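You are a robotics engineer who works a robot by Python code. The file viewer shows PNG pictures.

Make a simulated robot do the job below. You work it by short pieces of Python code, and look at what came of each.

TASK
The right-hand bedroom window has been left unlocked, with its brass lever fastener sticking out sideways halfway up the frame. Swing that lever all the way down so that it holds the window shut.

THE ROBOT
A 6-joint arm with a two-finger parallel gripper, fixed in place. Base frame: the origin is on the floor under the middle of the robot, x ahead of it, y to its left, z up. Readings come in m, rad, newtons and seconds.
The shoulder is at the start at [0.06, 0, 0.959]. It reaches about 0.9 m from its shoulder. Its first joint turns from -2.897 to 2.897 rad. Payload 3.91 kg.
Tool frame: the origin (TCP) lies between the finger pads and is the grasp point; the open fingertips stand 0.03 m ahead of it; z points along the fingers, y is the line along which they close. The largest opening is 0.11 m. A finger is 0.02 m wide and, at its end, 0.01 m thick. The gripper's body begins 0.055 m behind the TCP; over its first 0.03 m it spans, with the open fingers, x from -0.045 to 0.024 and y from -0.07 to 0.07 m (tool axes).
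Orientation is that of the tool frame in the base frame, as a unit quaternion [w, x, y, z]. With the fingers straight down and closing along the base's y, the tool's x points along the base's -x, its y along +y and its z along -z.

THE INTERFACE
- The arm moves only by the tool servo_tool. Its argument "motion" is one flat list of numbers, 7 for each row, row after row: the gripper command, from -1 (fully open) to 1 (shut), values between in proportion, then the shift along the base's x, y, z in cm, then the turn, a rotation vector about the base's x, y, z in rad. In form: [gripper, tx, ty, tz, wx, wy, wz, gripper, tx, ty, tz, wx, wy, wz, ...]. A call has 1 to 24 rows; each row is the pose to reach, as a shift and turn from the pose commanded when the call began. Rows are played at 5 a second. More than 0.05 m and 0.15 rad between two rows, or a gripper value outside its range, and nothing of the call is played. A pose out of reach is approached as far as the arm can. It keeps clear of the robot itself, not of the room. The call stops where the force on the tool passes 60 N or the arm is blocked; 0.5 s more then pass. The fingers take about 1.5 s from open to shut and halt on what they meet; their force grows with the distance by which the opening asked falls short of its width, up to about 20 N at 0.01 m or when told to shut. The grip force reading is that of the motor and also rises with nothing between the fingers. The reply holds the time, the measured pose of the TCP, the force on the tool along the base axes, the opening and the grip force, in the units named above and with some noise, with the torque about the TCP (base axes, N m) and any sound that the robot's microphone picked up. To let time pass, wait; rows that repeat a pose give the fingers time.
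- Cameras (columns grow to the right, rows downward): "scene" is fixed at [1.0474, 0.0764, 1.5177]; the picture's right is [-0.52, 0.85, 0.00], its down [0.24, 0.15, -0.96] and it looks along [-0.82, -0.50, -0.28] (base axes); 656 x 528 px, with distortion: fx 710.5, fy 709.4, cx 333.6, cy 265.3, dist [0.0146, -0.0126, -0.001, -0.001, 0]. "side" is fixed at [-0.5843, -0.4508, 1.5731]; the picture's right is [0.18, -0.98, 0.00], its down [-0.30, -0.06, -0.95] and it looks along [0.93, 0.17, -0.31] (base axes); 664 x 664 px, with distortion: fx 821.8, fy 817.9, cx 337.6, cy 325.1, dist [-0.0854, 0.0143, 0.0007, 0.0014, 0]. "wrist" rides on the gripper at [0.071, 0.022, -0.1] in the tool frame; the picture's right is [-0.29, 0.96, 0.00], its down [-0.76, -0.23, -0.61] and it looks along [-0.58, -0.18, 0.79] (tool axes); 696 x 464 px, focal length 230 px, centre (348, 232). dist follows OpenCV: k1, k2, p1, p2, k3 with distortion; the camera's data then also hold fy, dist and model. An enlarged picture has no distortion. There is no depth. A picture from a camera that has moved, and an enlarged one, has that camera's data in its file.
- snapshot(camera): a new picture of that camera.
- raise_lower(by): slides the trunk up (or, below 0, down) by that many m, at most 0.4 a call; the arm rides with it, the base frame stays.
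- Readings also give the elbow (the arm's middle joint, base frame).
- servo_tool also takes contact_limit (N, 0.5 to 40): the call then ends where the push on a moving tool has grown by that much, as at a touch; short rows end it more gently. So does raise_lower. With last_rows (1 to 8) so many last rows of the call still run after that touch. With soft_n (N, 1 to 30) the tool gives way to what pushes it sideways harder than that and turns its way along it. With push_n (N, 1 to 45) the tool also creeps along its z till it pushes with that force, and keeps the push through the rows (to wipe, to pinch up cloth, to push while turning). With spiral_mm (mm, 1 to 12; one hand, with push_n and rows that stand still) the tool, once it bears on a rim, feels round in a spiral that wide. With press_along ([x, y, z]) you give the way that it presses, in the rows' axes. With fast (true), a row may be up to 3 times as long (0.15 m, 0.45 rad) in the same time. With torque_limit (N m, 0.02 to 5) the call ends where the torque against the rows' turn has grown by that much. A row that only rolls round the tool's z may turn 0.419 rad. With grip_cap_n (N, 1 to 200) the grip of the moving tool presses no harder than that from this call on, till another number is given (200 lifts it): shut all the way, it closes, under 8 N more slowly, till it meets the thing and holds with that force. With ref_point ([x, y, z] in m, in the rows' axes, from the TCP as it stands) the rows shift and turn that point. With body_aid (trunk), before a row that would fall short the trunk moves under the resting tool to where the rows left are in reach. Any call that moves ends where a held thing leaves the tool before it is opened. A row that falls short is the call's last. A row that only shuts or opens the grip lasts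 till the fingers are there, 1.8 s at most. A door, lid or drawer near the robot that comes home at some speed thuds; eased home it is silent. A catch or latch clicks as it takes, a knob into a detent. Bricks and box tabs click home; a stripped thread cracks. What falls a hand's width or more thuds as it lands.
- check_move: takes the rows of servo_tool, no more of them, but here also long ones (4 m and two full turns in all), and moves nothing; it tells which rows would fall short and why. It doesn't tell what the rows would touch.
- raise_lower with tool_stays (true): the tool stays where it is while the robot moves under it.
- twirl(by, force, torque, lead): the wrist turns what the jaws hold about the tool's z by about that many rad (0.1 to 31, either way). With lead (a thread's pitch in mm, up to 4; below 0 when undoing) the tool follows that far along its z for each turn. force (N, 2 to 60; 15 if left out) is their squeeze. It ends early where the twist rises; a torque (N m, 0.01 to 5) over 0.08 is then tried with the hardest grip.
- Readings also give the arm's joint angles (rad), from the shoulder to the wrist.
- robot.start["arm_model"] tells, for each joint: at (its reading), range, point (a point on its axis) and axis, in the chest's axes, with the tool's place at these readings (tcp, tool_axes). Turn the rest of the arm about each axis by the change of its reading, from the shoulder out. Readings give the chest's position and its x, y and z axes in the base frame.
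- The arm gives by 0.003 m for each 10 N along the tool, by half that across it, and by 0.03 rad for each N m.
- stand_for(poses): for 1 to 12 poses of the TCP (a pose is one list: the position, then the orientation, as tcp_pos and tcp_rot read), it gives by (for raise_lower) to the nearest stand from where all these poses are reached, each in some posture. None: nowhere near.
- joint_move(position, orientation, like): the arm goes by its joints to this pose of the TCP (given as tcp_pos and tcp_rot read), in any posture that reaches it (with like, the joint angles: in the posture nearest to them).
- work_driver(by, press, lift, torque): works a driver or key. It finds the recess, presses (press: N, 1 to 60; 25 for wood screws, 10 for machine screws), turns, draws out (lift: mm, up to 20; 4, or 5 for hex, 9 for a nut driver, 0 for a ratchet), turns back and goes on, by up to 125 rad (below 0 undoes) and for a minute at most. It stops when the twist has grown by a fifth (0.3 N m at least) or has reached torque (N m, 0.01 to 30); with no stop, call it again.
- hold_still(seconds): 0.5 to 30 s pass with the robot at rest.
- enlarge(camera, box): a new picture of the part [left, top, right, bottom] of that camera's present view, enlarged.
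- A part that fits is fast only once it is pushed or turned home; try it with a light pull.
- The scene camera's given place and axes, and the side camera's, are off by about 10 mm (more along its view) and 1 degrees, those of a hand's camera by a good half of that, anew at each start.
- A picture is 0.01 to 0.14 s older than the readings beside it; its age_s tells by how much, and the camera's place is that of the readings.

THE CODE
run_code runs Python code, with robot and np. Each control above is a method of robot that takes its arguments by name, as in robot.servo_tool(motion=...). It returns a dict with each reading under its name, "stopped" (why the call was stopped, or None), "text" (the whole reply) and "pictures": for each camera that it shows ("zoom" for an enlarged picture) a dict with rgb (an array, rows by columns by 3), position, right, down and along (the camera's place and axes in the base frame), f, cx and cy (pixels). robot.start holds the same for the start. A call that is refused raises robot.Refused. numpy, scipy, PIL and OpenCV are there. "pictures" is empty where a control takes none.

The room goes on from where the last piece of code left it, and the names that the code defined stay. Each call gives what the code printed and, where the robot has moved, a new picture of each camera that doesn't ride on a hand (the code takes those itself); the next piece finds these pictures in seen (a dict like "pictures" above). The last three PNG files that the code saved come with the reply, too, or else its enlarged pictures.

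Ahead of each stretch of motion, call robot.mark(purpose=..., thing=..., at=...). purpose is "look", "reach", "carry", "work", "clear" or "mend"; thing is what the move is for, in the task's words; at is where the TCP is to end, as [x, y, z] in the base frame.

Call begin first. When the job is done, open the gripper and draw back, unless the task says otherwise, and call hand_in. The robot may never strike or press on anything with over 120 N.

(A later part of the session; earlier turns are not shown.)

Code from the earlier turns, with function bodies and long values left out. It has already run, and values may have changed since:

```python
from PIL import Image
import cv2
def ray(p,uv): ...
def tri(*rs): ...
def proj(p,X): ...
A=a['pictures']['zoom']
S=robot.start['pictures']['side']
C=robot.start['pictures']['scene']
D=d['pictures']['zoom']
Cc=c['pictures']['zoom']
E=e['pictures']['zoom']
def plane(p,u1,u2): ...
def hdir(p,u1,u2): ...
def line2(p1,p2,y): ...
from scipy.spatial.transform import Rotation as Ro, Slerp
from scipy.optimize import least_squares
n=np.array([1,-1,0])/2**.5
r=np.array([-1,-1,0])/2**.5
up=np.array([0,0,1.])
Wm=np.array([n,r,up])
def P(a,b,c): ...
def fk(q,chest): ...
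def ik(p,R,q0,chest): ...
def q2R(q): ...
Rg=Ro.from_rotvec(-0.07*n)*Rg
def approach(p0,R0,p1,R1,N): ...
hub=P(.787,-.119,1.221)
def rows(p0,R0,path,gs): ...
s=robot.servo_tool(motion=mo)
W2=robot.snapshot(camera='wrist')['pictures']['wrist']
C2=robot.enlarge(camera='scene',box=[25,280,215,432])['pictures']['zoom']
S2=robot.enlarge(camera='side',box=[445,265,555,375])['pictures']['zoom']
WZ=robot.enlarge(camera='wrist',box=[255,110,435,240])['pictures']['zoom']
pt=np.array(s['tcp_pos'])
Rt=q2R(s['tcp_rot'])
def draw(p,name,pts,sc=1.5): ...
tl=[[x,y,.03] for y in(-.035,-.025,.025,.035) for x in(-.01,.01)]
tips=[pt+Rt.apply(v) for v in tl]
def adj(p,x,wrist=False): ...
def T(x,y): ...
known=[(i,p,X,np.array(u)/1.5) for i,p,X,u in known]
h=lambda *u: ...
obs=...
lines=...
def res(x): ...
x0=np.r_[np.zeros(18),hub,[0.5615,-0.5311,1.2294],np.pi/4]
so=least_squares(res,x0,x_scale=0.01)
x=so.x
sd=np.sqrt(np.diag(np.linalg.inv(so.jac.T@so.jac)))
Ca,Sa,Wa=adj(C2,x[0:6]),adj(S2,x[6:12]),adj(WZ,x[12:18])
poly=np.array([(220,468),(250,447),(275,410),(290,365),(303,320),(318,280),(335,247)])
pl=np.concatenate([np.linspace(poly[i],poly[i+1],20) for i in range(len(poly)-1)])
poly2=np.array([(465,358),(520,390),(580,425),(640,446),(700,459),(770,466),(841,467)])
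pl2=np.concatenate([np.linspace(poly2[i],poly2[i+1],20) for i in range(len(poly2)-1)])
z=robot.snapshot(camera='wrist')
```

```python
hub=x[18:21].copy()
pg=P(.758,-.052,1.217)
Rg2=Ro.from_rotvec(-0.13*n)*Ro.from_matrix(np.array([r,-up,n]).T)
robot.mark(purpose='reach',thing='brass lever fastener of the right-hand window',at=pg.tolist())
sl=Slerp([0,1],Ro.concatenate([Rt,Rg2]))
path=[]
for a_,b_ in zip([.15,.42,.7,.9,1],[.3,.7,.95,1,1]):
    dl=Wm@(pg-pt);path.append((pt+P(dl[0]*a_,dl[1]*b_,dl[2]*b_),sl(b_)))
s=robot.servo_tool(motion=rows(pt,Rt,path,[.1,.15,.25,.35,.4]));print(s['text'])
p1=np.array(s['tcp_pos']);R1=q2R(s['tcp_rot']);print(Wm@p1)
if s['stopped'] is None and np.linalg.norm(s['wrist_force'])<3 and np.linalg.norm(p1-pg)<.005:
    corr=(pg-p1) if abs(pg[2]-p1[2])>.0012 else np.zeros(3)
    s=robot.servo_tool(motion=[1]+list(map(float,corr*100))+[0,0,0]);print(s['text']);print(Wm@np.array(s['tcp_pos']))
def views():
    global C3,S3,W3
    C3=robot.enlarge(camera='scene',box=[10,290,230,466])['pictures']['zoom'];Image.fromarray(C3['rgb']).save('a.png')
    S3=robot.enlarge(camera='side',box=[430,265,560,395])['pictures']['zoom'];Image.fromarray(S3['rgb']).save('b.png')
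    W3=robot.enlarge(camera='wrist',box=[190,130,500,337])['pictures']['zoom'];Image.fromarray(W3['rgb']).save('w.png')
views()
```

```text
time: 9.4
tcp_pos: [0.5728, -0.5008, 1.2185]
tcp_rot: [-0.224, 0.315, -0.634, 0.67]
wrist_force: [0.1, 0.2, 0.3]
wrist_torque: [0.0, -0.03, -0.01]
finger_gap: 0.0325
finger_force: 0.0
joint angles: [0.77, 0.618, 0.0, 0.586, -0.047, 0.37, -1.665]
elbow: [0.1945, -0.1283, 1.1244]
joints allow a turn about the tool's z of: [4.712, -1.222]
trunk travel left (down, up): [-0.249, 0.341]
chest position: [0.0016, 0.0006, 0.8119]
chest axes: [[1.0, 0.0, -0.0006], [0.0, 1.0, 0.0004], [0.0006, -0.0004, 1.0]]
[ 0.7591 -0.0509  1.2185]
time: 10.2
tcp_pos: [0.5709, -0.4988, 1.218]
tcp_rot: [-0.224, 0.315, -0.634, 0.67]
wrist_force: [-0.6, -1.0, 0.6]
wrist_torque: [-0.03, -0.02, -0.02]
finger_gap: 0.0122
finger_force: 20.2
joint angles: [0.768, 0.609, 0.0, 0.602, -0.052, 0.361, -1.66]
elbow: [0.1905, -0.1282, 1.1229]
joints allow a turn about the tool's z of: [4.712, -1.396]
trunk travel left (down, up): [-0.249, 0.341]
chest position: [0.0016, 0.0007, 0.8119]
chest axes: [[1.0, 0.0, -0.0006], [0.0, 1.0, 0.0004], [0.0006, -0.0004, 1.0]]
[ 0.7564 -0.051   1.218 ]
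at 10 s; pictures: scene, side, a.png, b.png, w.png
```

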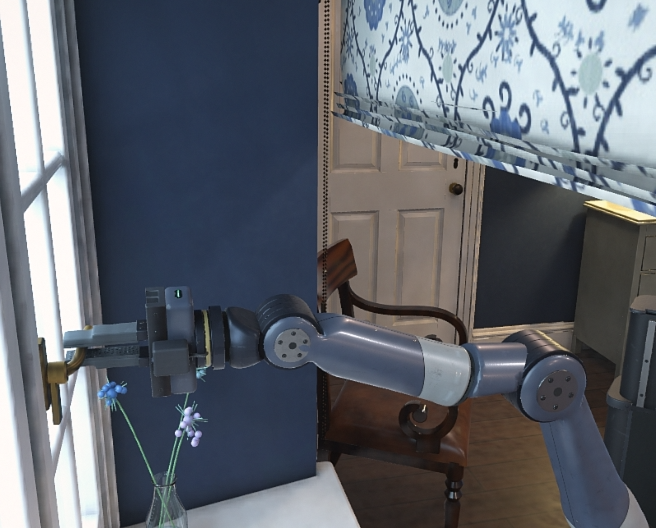

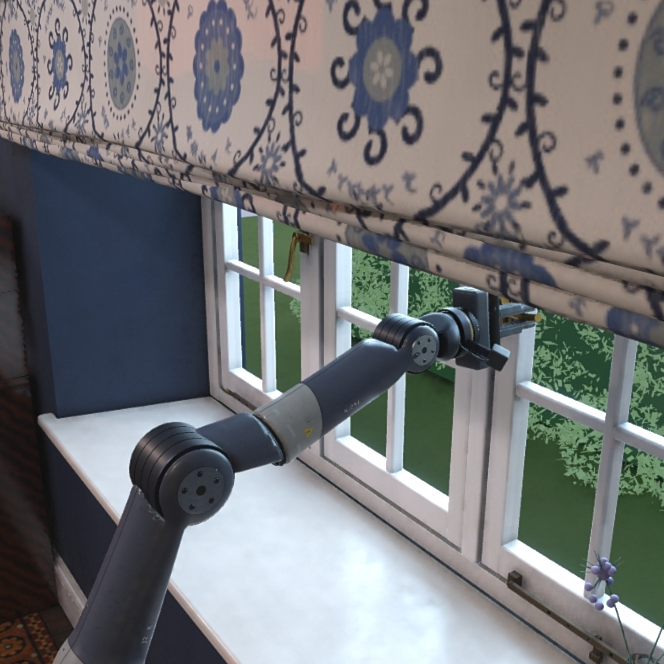

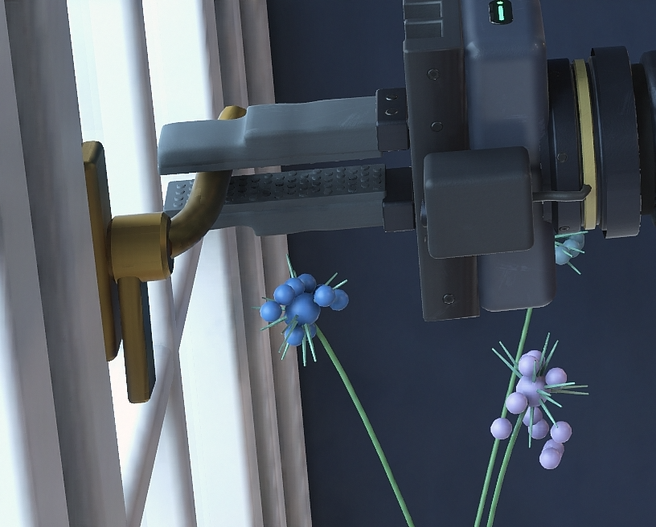

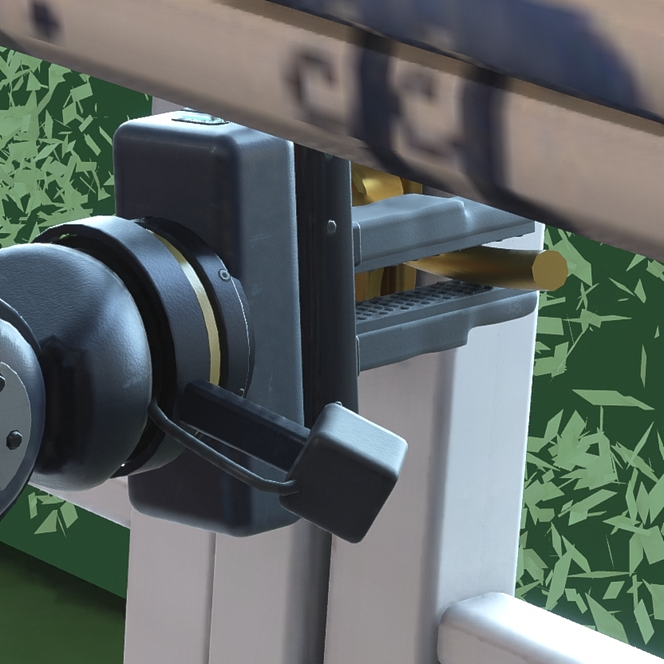

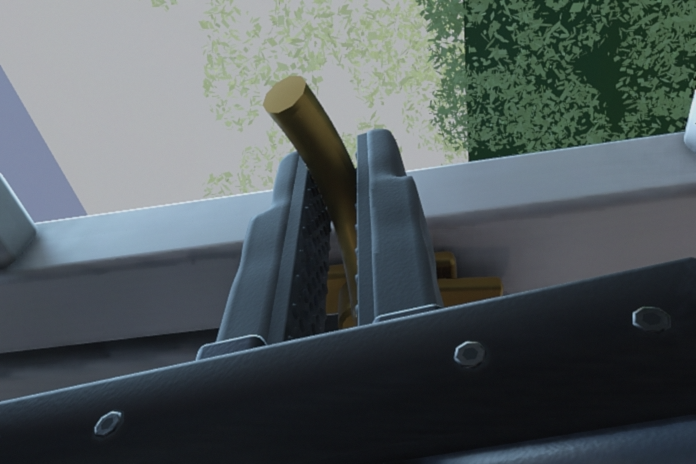

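```python
pA=np.array(s['tcp_pos']);RA=q2R(s['tcp_rot'])
ax=np.array([np.sin(np.radians(45.3)),-np.cos(np.radians(45.3)),0])
def arc(th,p=None,R=None):
    p=pA if p is None else p;R=RA if R is None else R
    Q=Ro.from_rotvec(th*ax);return hub+Q.apply(p-hub),Q*R
ths=np.r_[np.linspace(0,1.44,19)[1:],1.49,1.53,1.56]
path=[arc(t) for t in ths]
robot.mark(purpose='work',thing='brass lever fastener of the right-hand window',at=path[-1][0].tolist())
s=robot.servo_tool(motion=rows(pA,RA,path,[1]*len(path)),contact_limit=16);print(s['text'])
def rep():
    p=np.array(s['tcp_pos']);R=q2R(s['tcp_rot']);v=Wm@(p-hub)
    print('tcp',Wm@p,'rel',v,'pos angle',np.degrees(np.arctan2(-v[2],v[1])),'turn',np.degrees(Wm@(R*RA.inv()).as_rotvec()),'F',Wm@np.array(s['wrist_force']),'T',Wm@np.array(s['wrist_torque']))
rep();views()
```

```text
time: 14.7
tcp_pos: [0.6107, -0.4584, 1.1587]
tcp_rot: [0.63, 0.217, 0.672, -0.324]
wrist_force: [-6.4, -9.8, 9.1]
wrist_torque: [-0.39, 0.2, -0.03]
finger_gap: 0.0132
finger_force: 19.9
joint angles: [0.653, 0.588, 0.0, 0.819, -0.696, 0.208, 0.522]
elbow: [0.2027, -0.108, 1.1294]
joints allow a turn about the tool's z of: [2.443, -3.491]
trunk travel left (down, up): [-0.249, 0.341]
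chest position: [-0.0011, -0.002, 0.8124]
chest axes: [[1.0, -0.001, 0.0004], [0.001, 1.0, 0.0009], [-0.0004, -0.0009, 1.0]]
tcp [ 0.756  -0.1077  1.1587] rel [-0.0221  0.0067 -0.0598] pos angle 83.56406906260733 turn [88.6135  0.3999  0.0337] F [ 2.4042 11.4551  9.1   ] T [-0.4172  0.1344 -0.03  ]
at 15 s; pictures: scene, side, a.png, b.png, w.png
```

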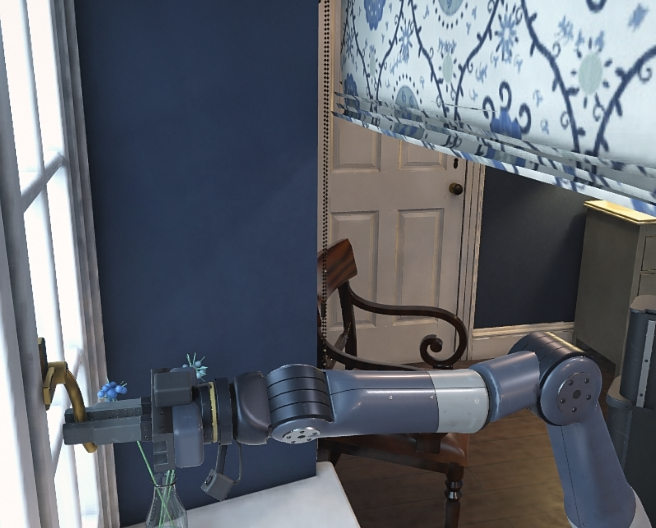

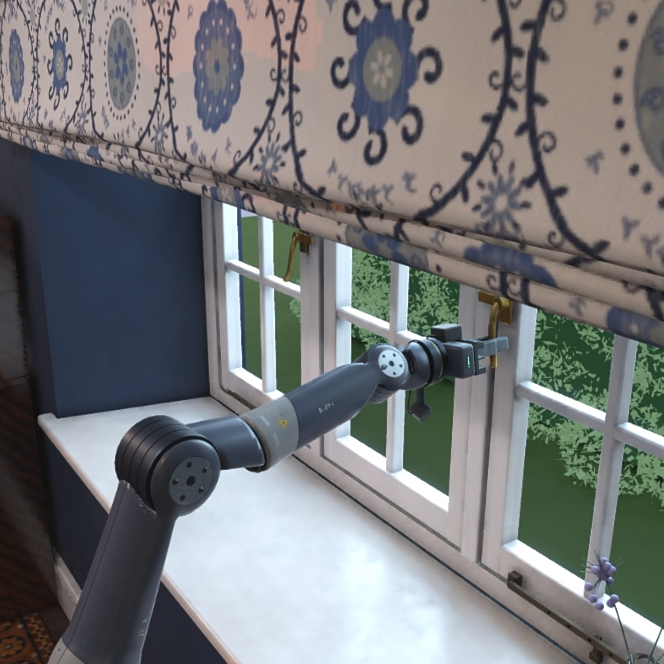

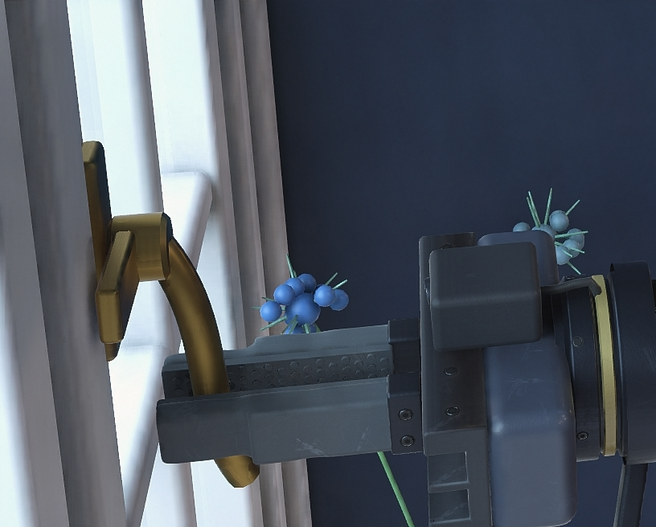

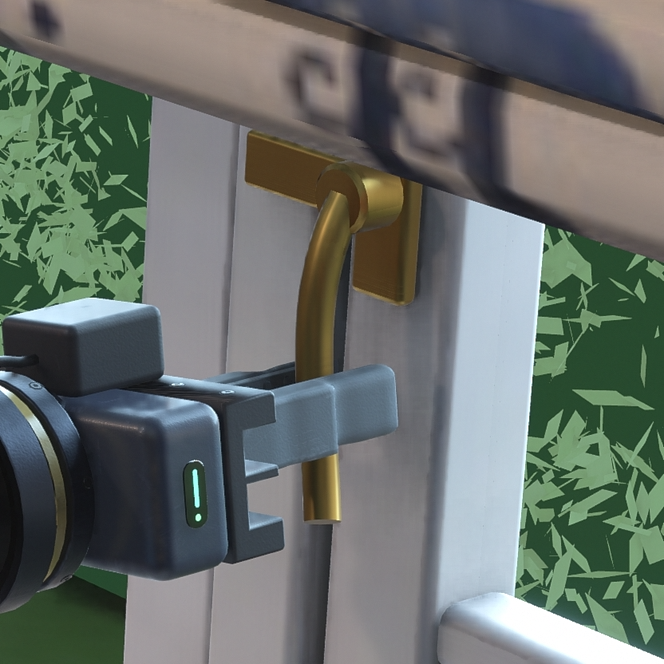

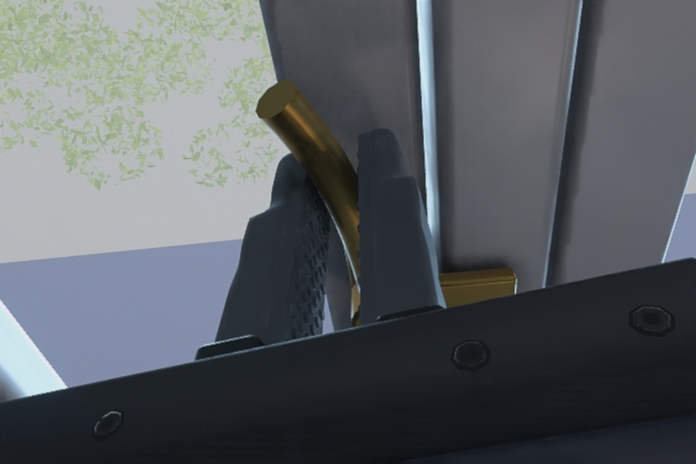

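```python
def onplane(p,uv,nv):
    o,d_=ray(p,uv);return o+d_*(nv-n@o)/(n@d_)
def ang(X,H=None):
    v=Wm@(X-(hub if H is None else H));return round(float(np.degrees(np.arctan2(-v[2],v[1]))),2),round(float(np.hypot(v[1],v[2])),4)
Ca,Sa,Wa=adj(C3,x[0:6]),adj(S3,x[6:12]),adj(W3,x[12:18])
print('start tip',ang(x[21:24]))
print('tip side',ang(onplane(Sa,(322,521),.7636)),'tip wrist',ang(onplane(Wa,(275,100),.7636)))
X,e_=tri(ray(Sa,(322,521)),ray(Wa,(275,100)),ray(Ca,(243,477)));print(Wm@X,e_,ang(X))
print('tongue lower edge side',ang(onplane(Sa,(246,181),.7871),onplane(Sa,(316,205),.7871)))
print('tongue lower edge wrist',ang(onplane(Wa,(513,279),.7871),onplane(Wa,(441,286),.7871)))
print('mullion edge wrist',ang(onplane(Wa,(578,0),.796),onplane(Wa,(545,285),.796)))
Aa=adj(A,x[6:12]);print('start tongue',ang(onplane(Aa,(201,397),.7871),onplane(Aa,(216,277),.7871)))
La=adj(Cc,x[6:12]);Hl=onplane(La,(268,191),.7781);print('left hub',Wm@Hl,'tip',ang(onplane(La,(215,459),.7636),Hl),'tongue',ang(onplane(La,(368,240),.7871),onplane(La,(306,220),.7871)))
S4=robot.enlarge(camera='side',box=[445,275,555,385])['pictures']['zoom'];Image.fromarray(S4['rgb']).resize((1328,1328),Image.BICUBIC).save('b.png')
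```

```text
start tip (-4.6, 0.0972)
tip side (80.02, 0.0962) tip wrist (80.03, 0.0917)
[ 0.7631 -0.0988  1.1249] [0.0016, 0.0029, 0.0019] (80.5, 0.0949)
tongue lower edge side (-179.87, 0.0307)
tongue lower edge wrist (-179.93, 0.0253)
mullion edge wrist (90.11, 0.1026)
start tongue (94.21, 0.0333)
left hub [ 0.7781 -0.7064  1.2178] tip (98.44, 0.0985) tongue (-0.58, 0.0403)
at 15 s; pictures: b.png
```

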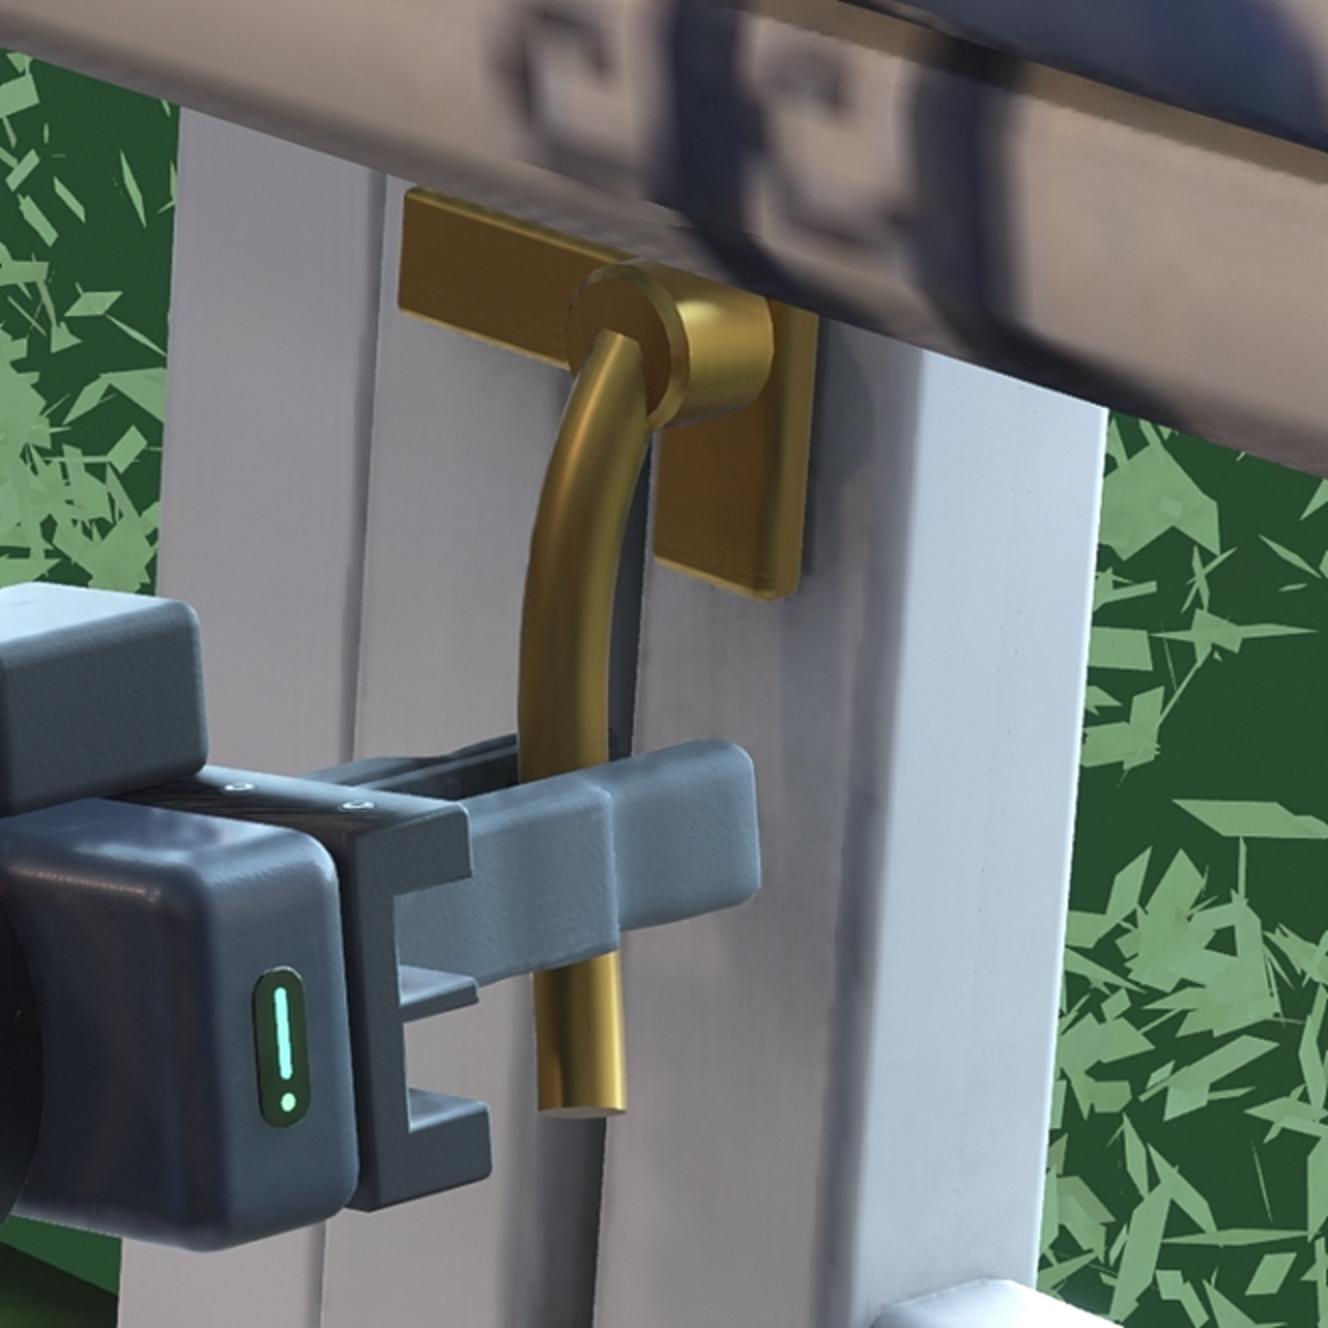

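```python
pB=np.array(s['tcp_pos']);RB=q2R(s['tcp_rot'])
path=[(pB,RB)]
for bk,rr,uu,pi_ in[(.012,0,0,0),(.038,0,.002,.01),(.07,.002,.006,.06),(.10,.004,.01,.12),(.125,.006,.013,.17),(.135,.007,.014,.19)]:
    path.append((pB+P(-bk,rr,uu),Ro.from_rotvec(-pi_*r)*RB))
q=np.array(s['joint angles']);chest=np.array(s['chest position']);ok=True
for p,R in path:
    qn,e_=ik(p,R.as_matrix(),q,chest);pts=fk(qn,chest)[2];ok&=np.abs(qn-q).max()<.35 and pts[5][2]<1.3;q=qn;print(q.round(2),(Wm@pts[5]).round(3))
if ok:
    robot.mark(purpose='clear',thing='brass lever fastener of the right-hand window',at=path[-1][0].tolist())
    s=robot.servo_tool(motion=rows(pB,RB,path,[.25,.05,-.2,-.45,-.7,-.95,-1]));print(s['text']);rep();views()
```

```text
[ 0.65  0.59  0.    0.81 -0.67  0.22  0.49] [ 0.551 -0.108  1.158]
[ 0.65  0.55  0.    0.87 -0.74  0.21  0.56] [ 0.539 -0.108  1.158]
[ 0.64  0.47  0.    0.97 -0.81  0.2   0.64] [ 0.513 -0.108  1.162]
[ 0.64  0.38  0.    1.05 -0.65  0.25  0.48] [ 0.481 -0.106  1.176]
[ 0.63  0.3   0.    1.1  -0.51  0.33  0.34] [ 0.452 -0.104  1.193]
[ 0.63  0.23  0.    1.14 -0.42  0.4   0.26] [ 0.429 -0.102  1.206]
[ 0.62  0.21  0.    1.15 -0.4   0.43  0.23] [ 0.42  -0.101  1.211]
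time: 18.5
tcp_pos: [0.5159, -0.3646, 1.1681]
tcp_rot: [0.566, 0.243, 0.734, -0.285]
wrist_force: [-0.3, 0.2, -0.2]
wrist_torque: [-0.02, -0.03, -0.04]
finger_gap: 0.11
finger_force: 0.1
joint angles: [0.616, 0.215, 0.0, 1.166, -0.415, 0.421, 0.271]
elbow: [0.0993, -0.0283, 1.1712]
joints allow a turn about the tool's z of: [2.793, -3.142]
trunk travel left (down, up): [-0.249, 0.341]
chest position: [0.001, -0.0003, 0.8134]
chest axes: [[1.0, 0.0, -0.0004], [0.0, 1.0, 0.0001], [0.0004, -0.0001, 1.0]]
tcp [ 0.6226 -0.107   1.1681] rel [-0.1555  0.0075 -0.0504] pos angle 81.58790352443425 turn [89.2052 -8.7149 -8.8989] F [-0.3536  0.0707 -0.2   ] T [ 0.0071  0.0354 -0.04  ]
at 19 s; pictures: scene, side, a.png, b.png, w.png
```

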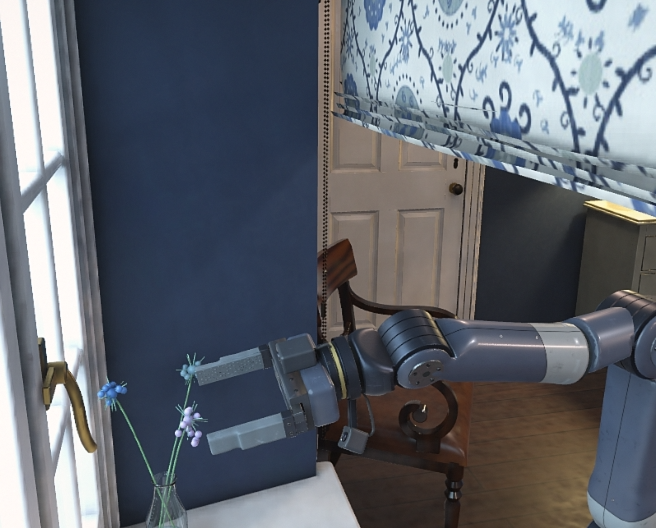

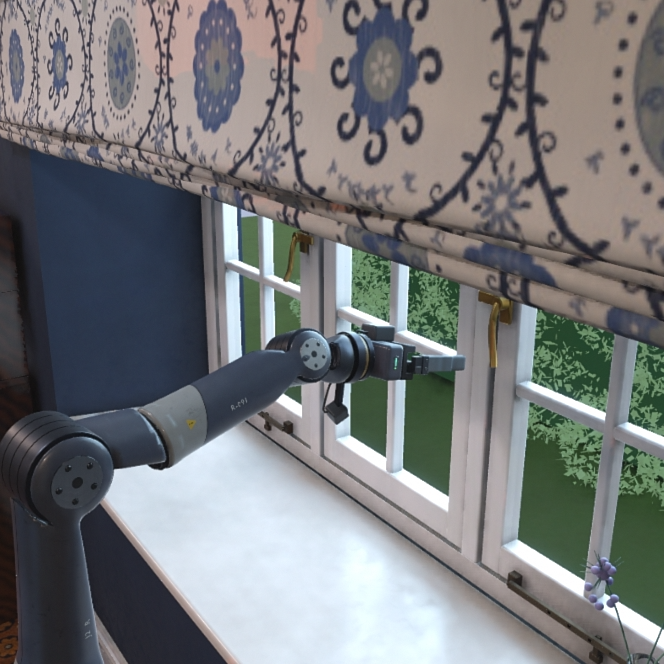

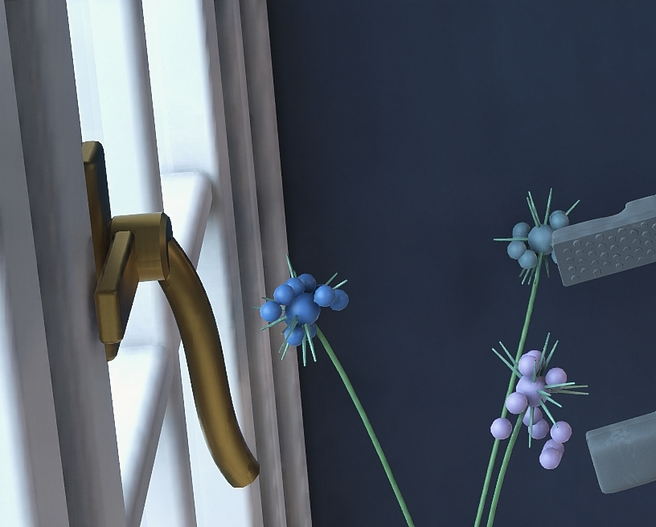

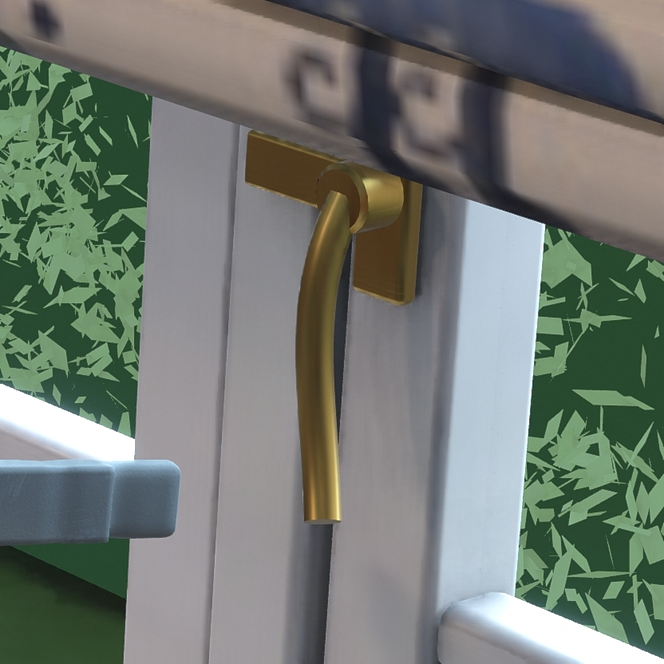

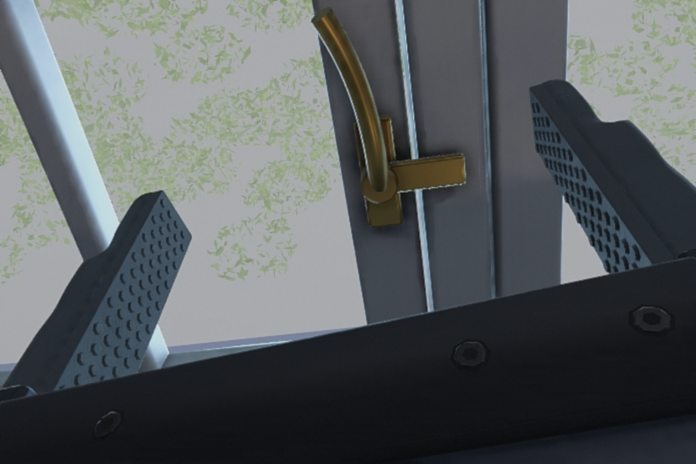

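Request:
hand_in()

```text
Handed in.
```

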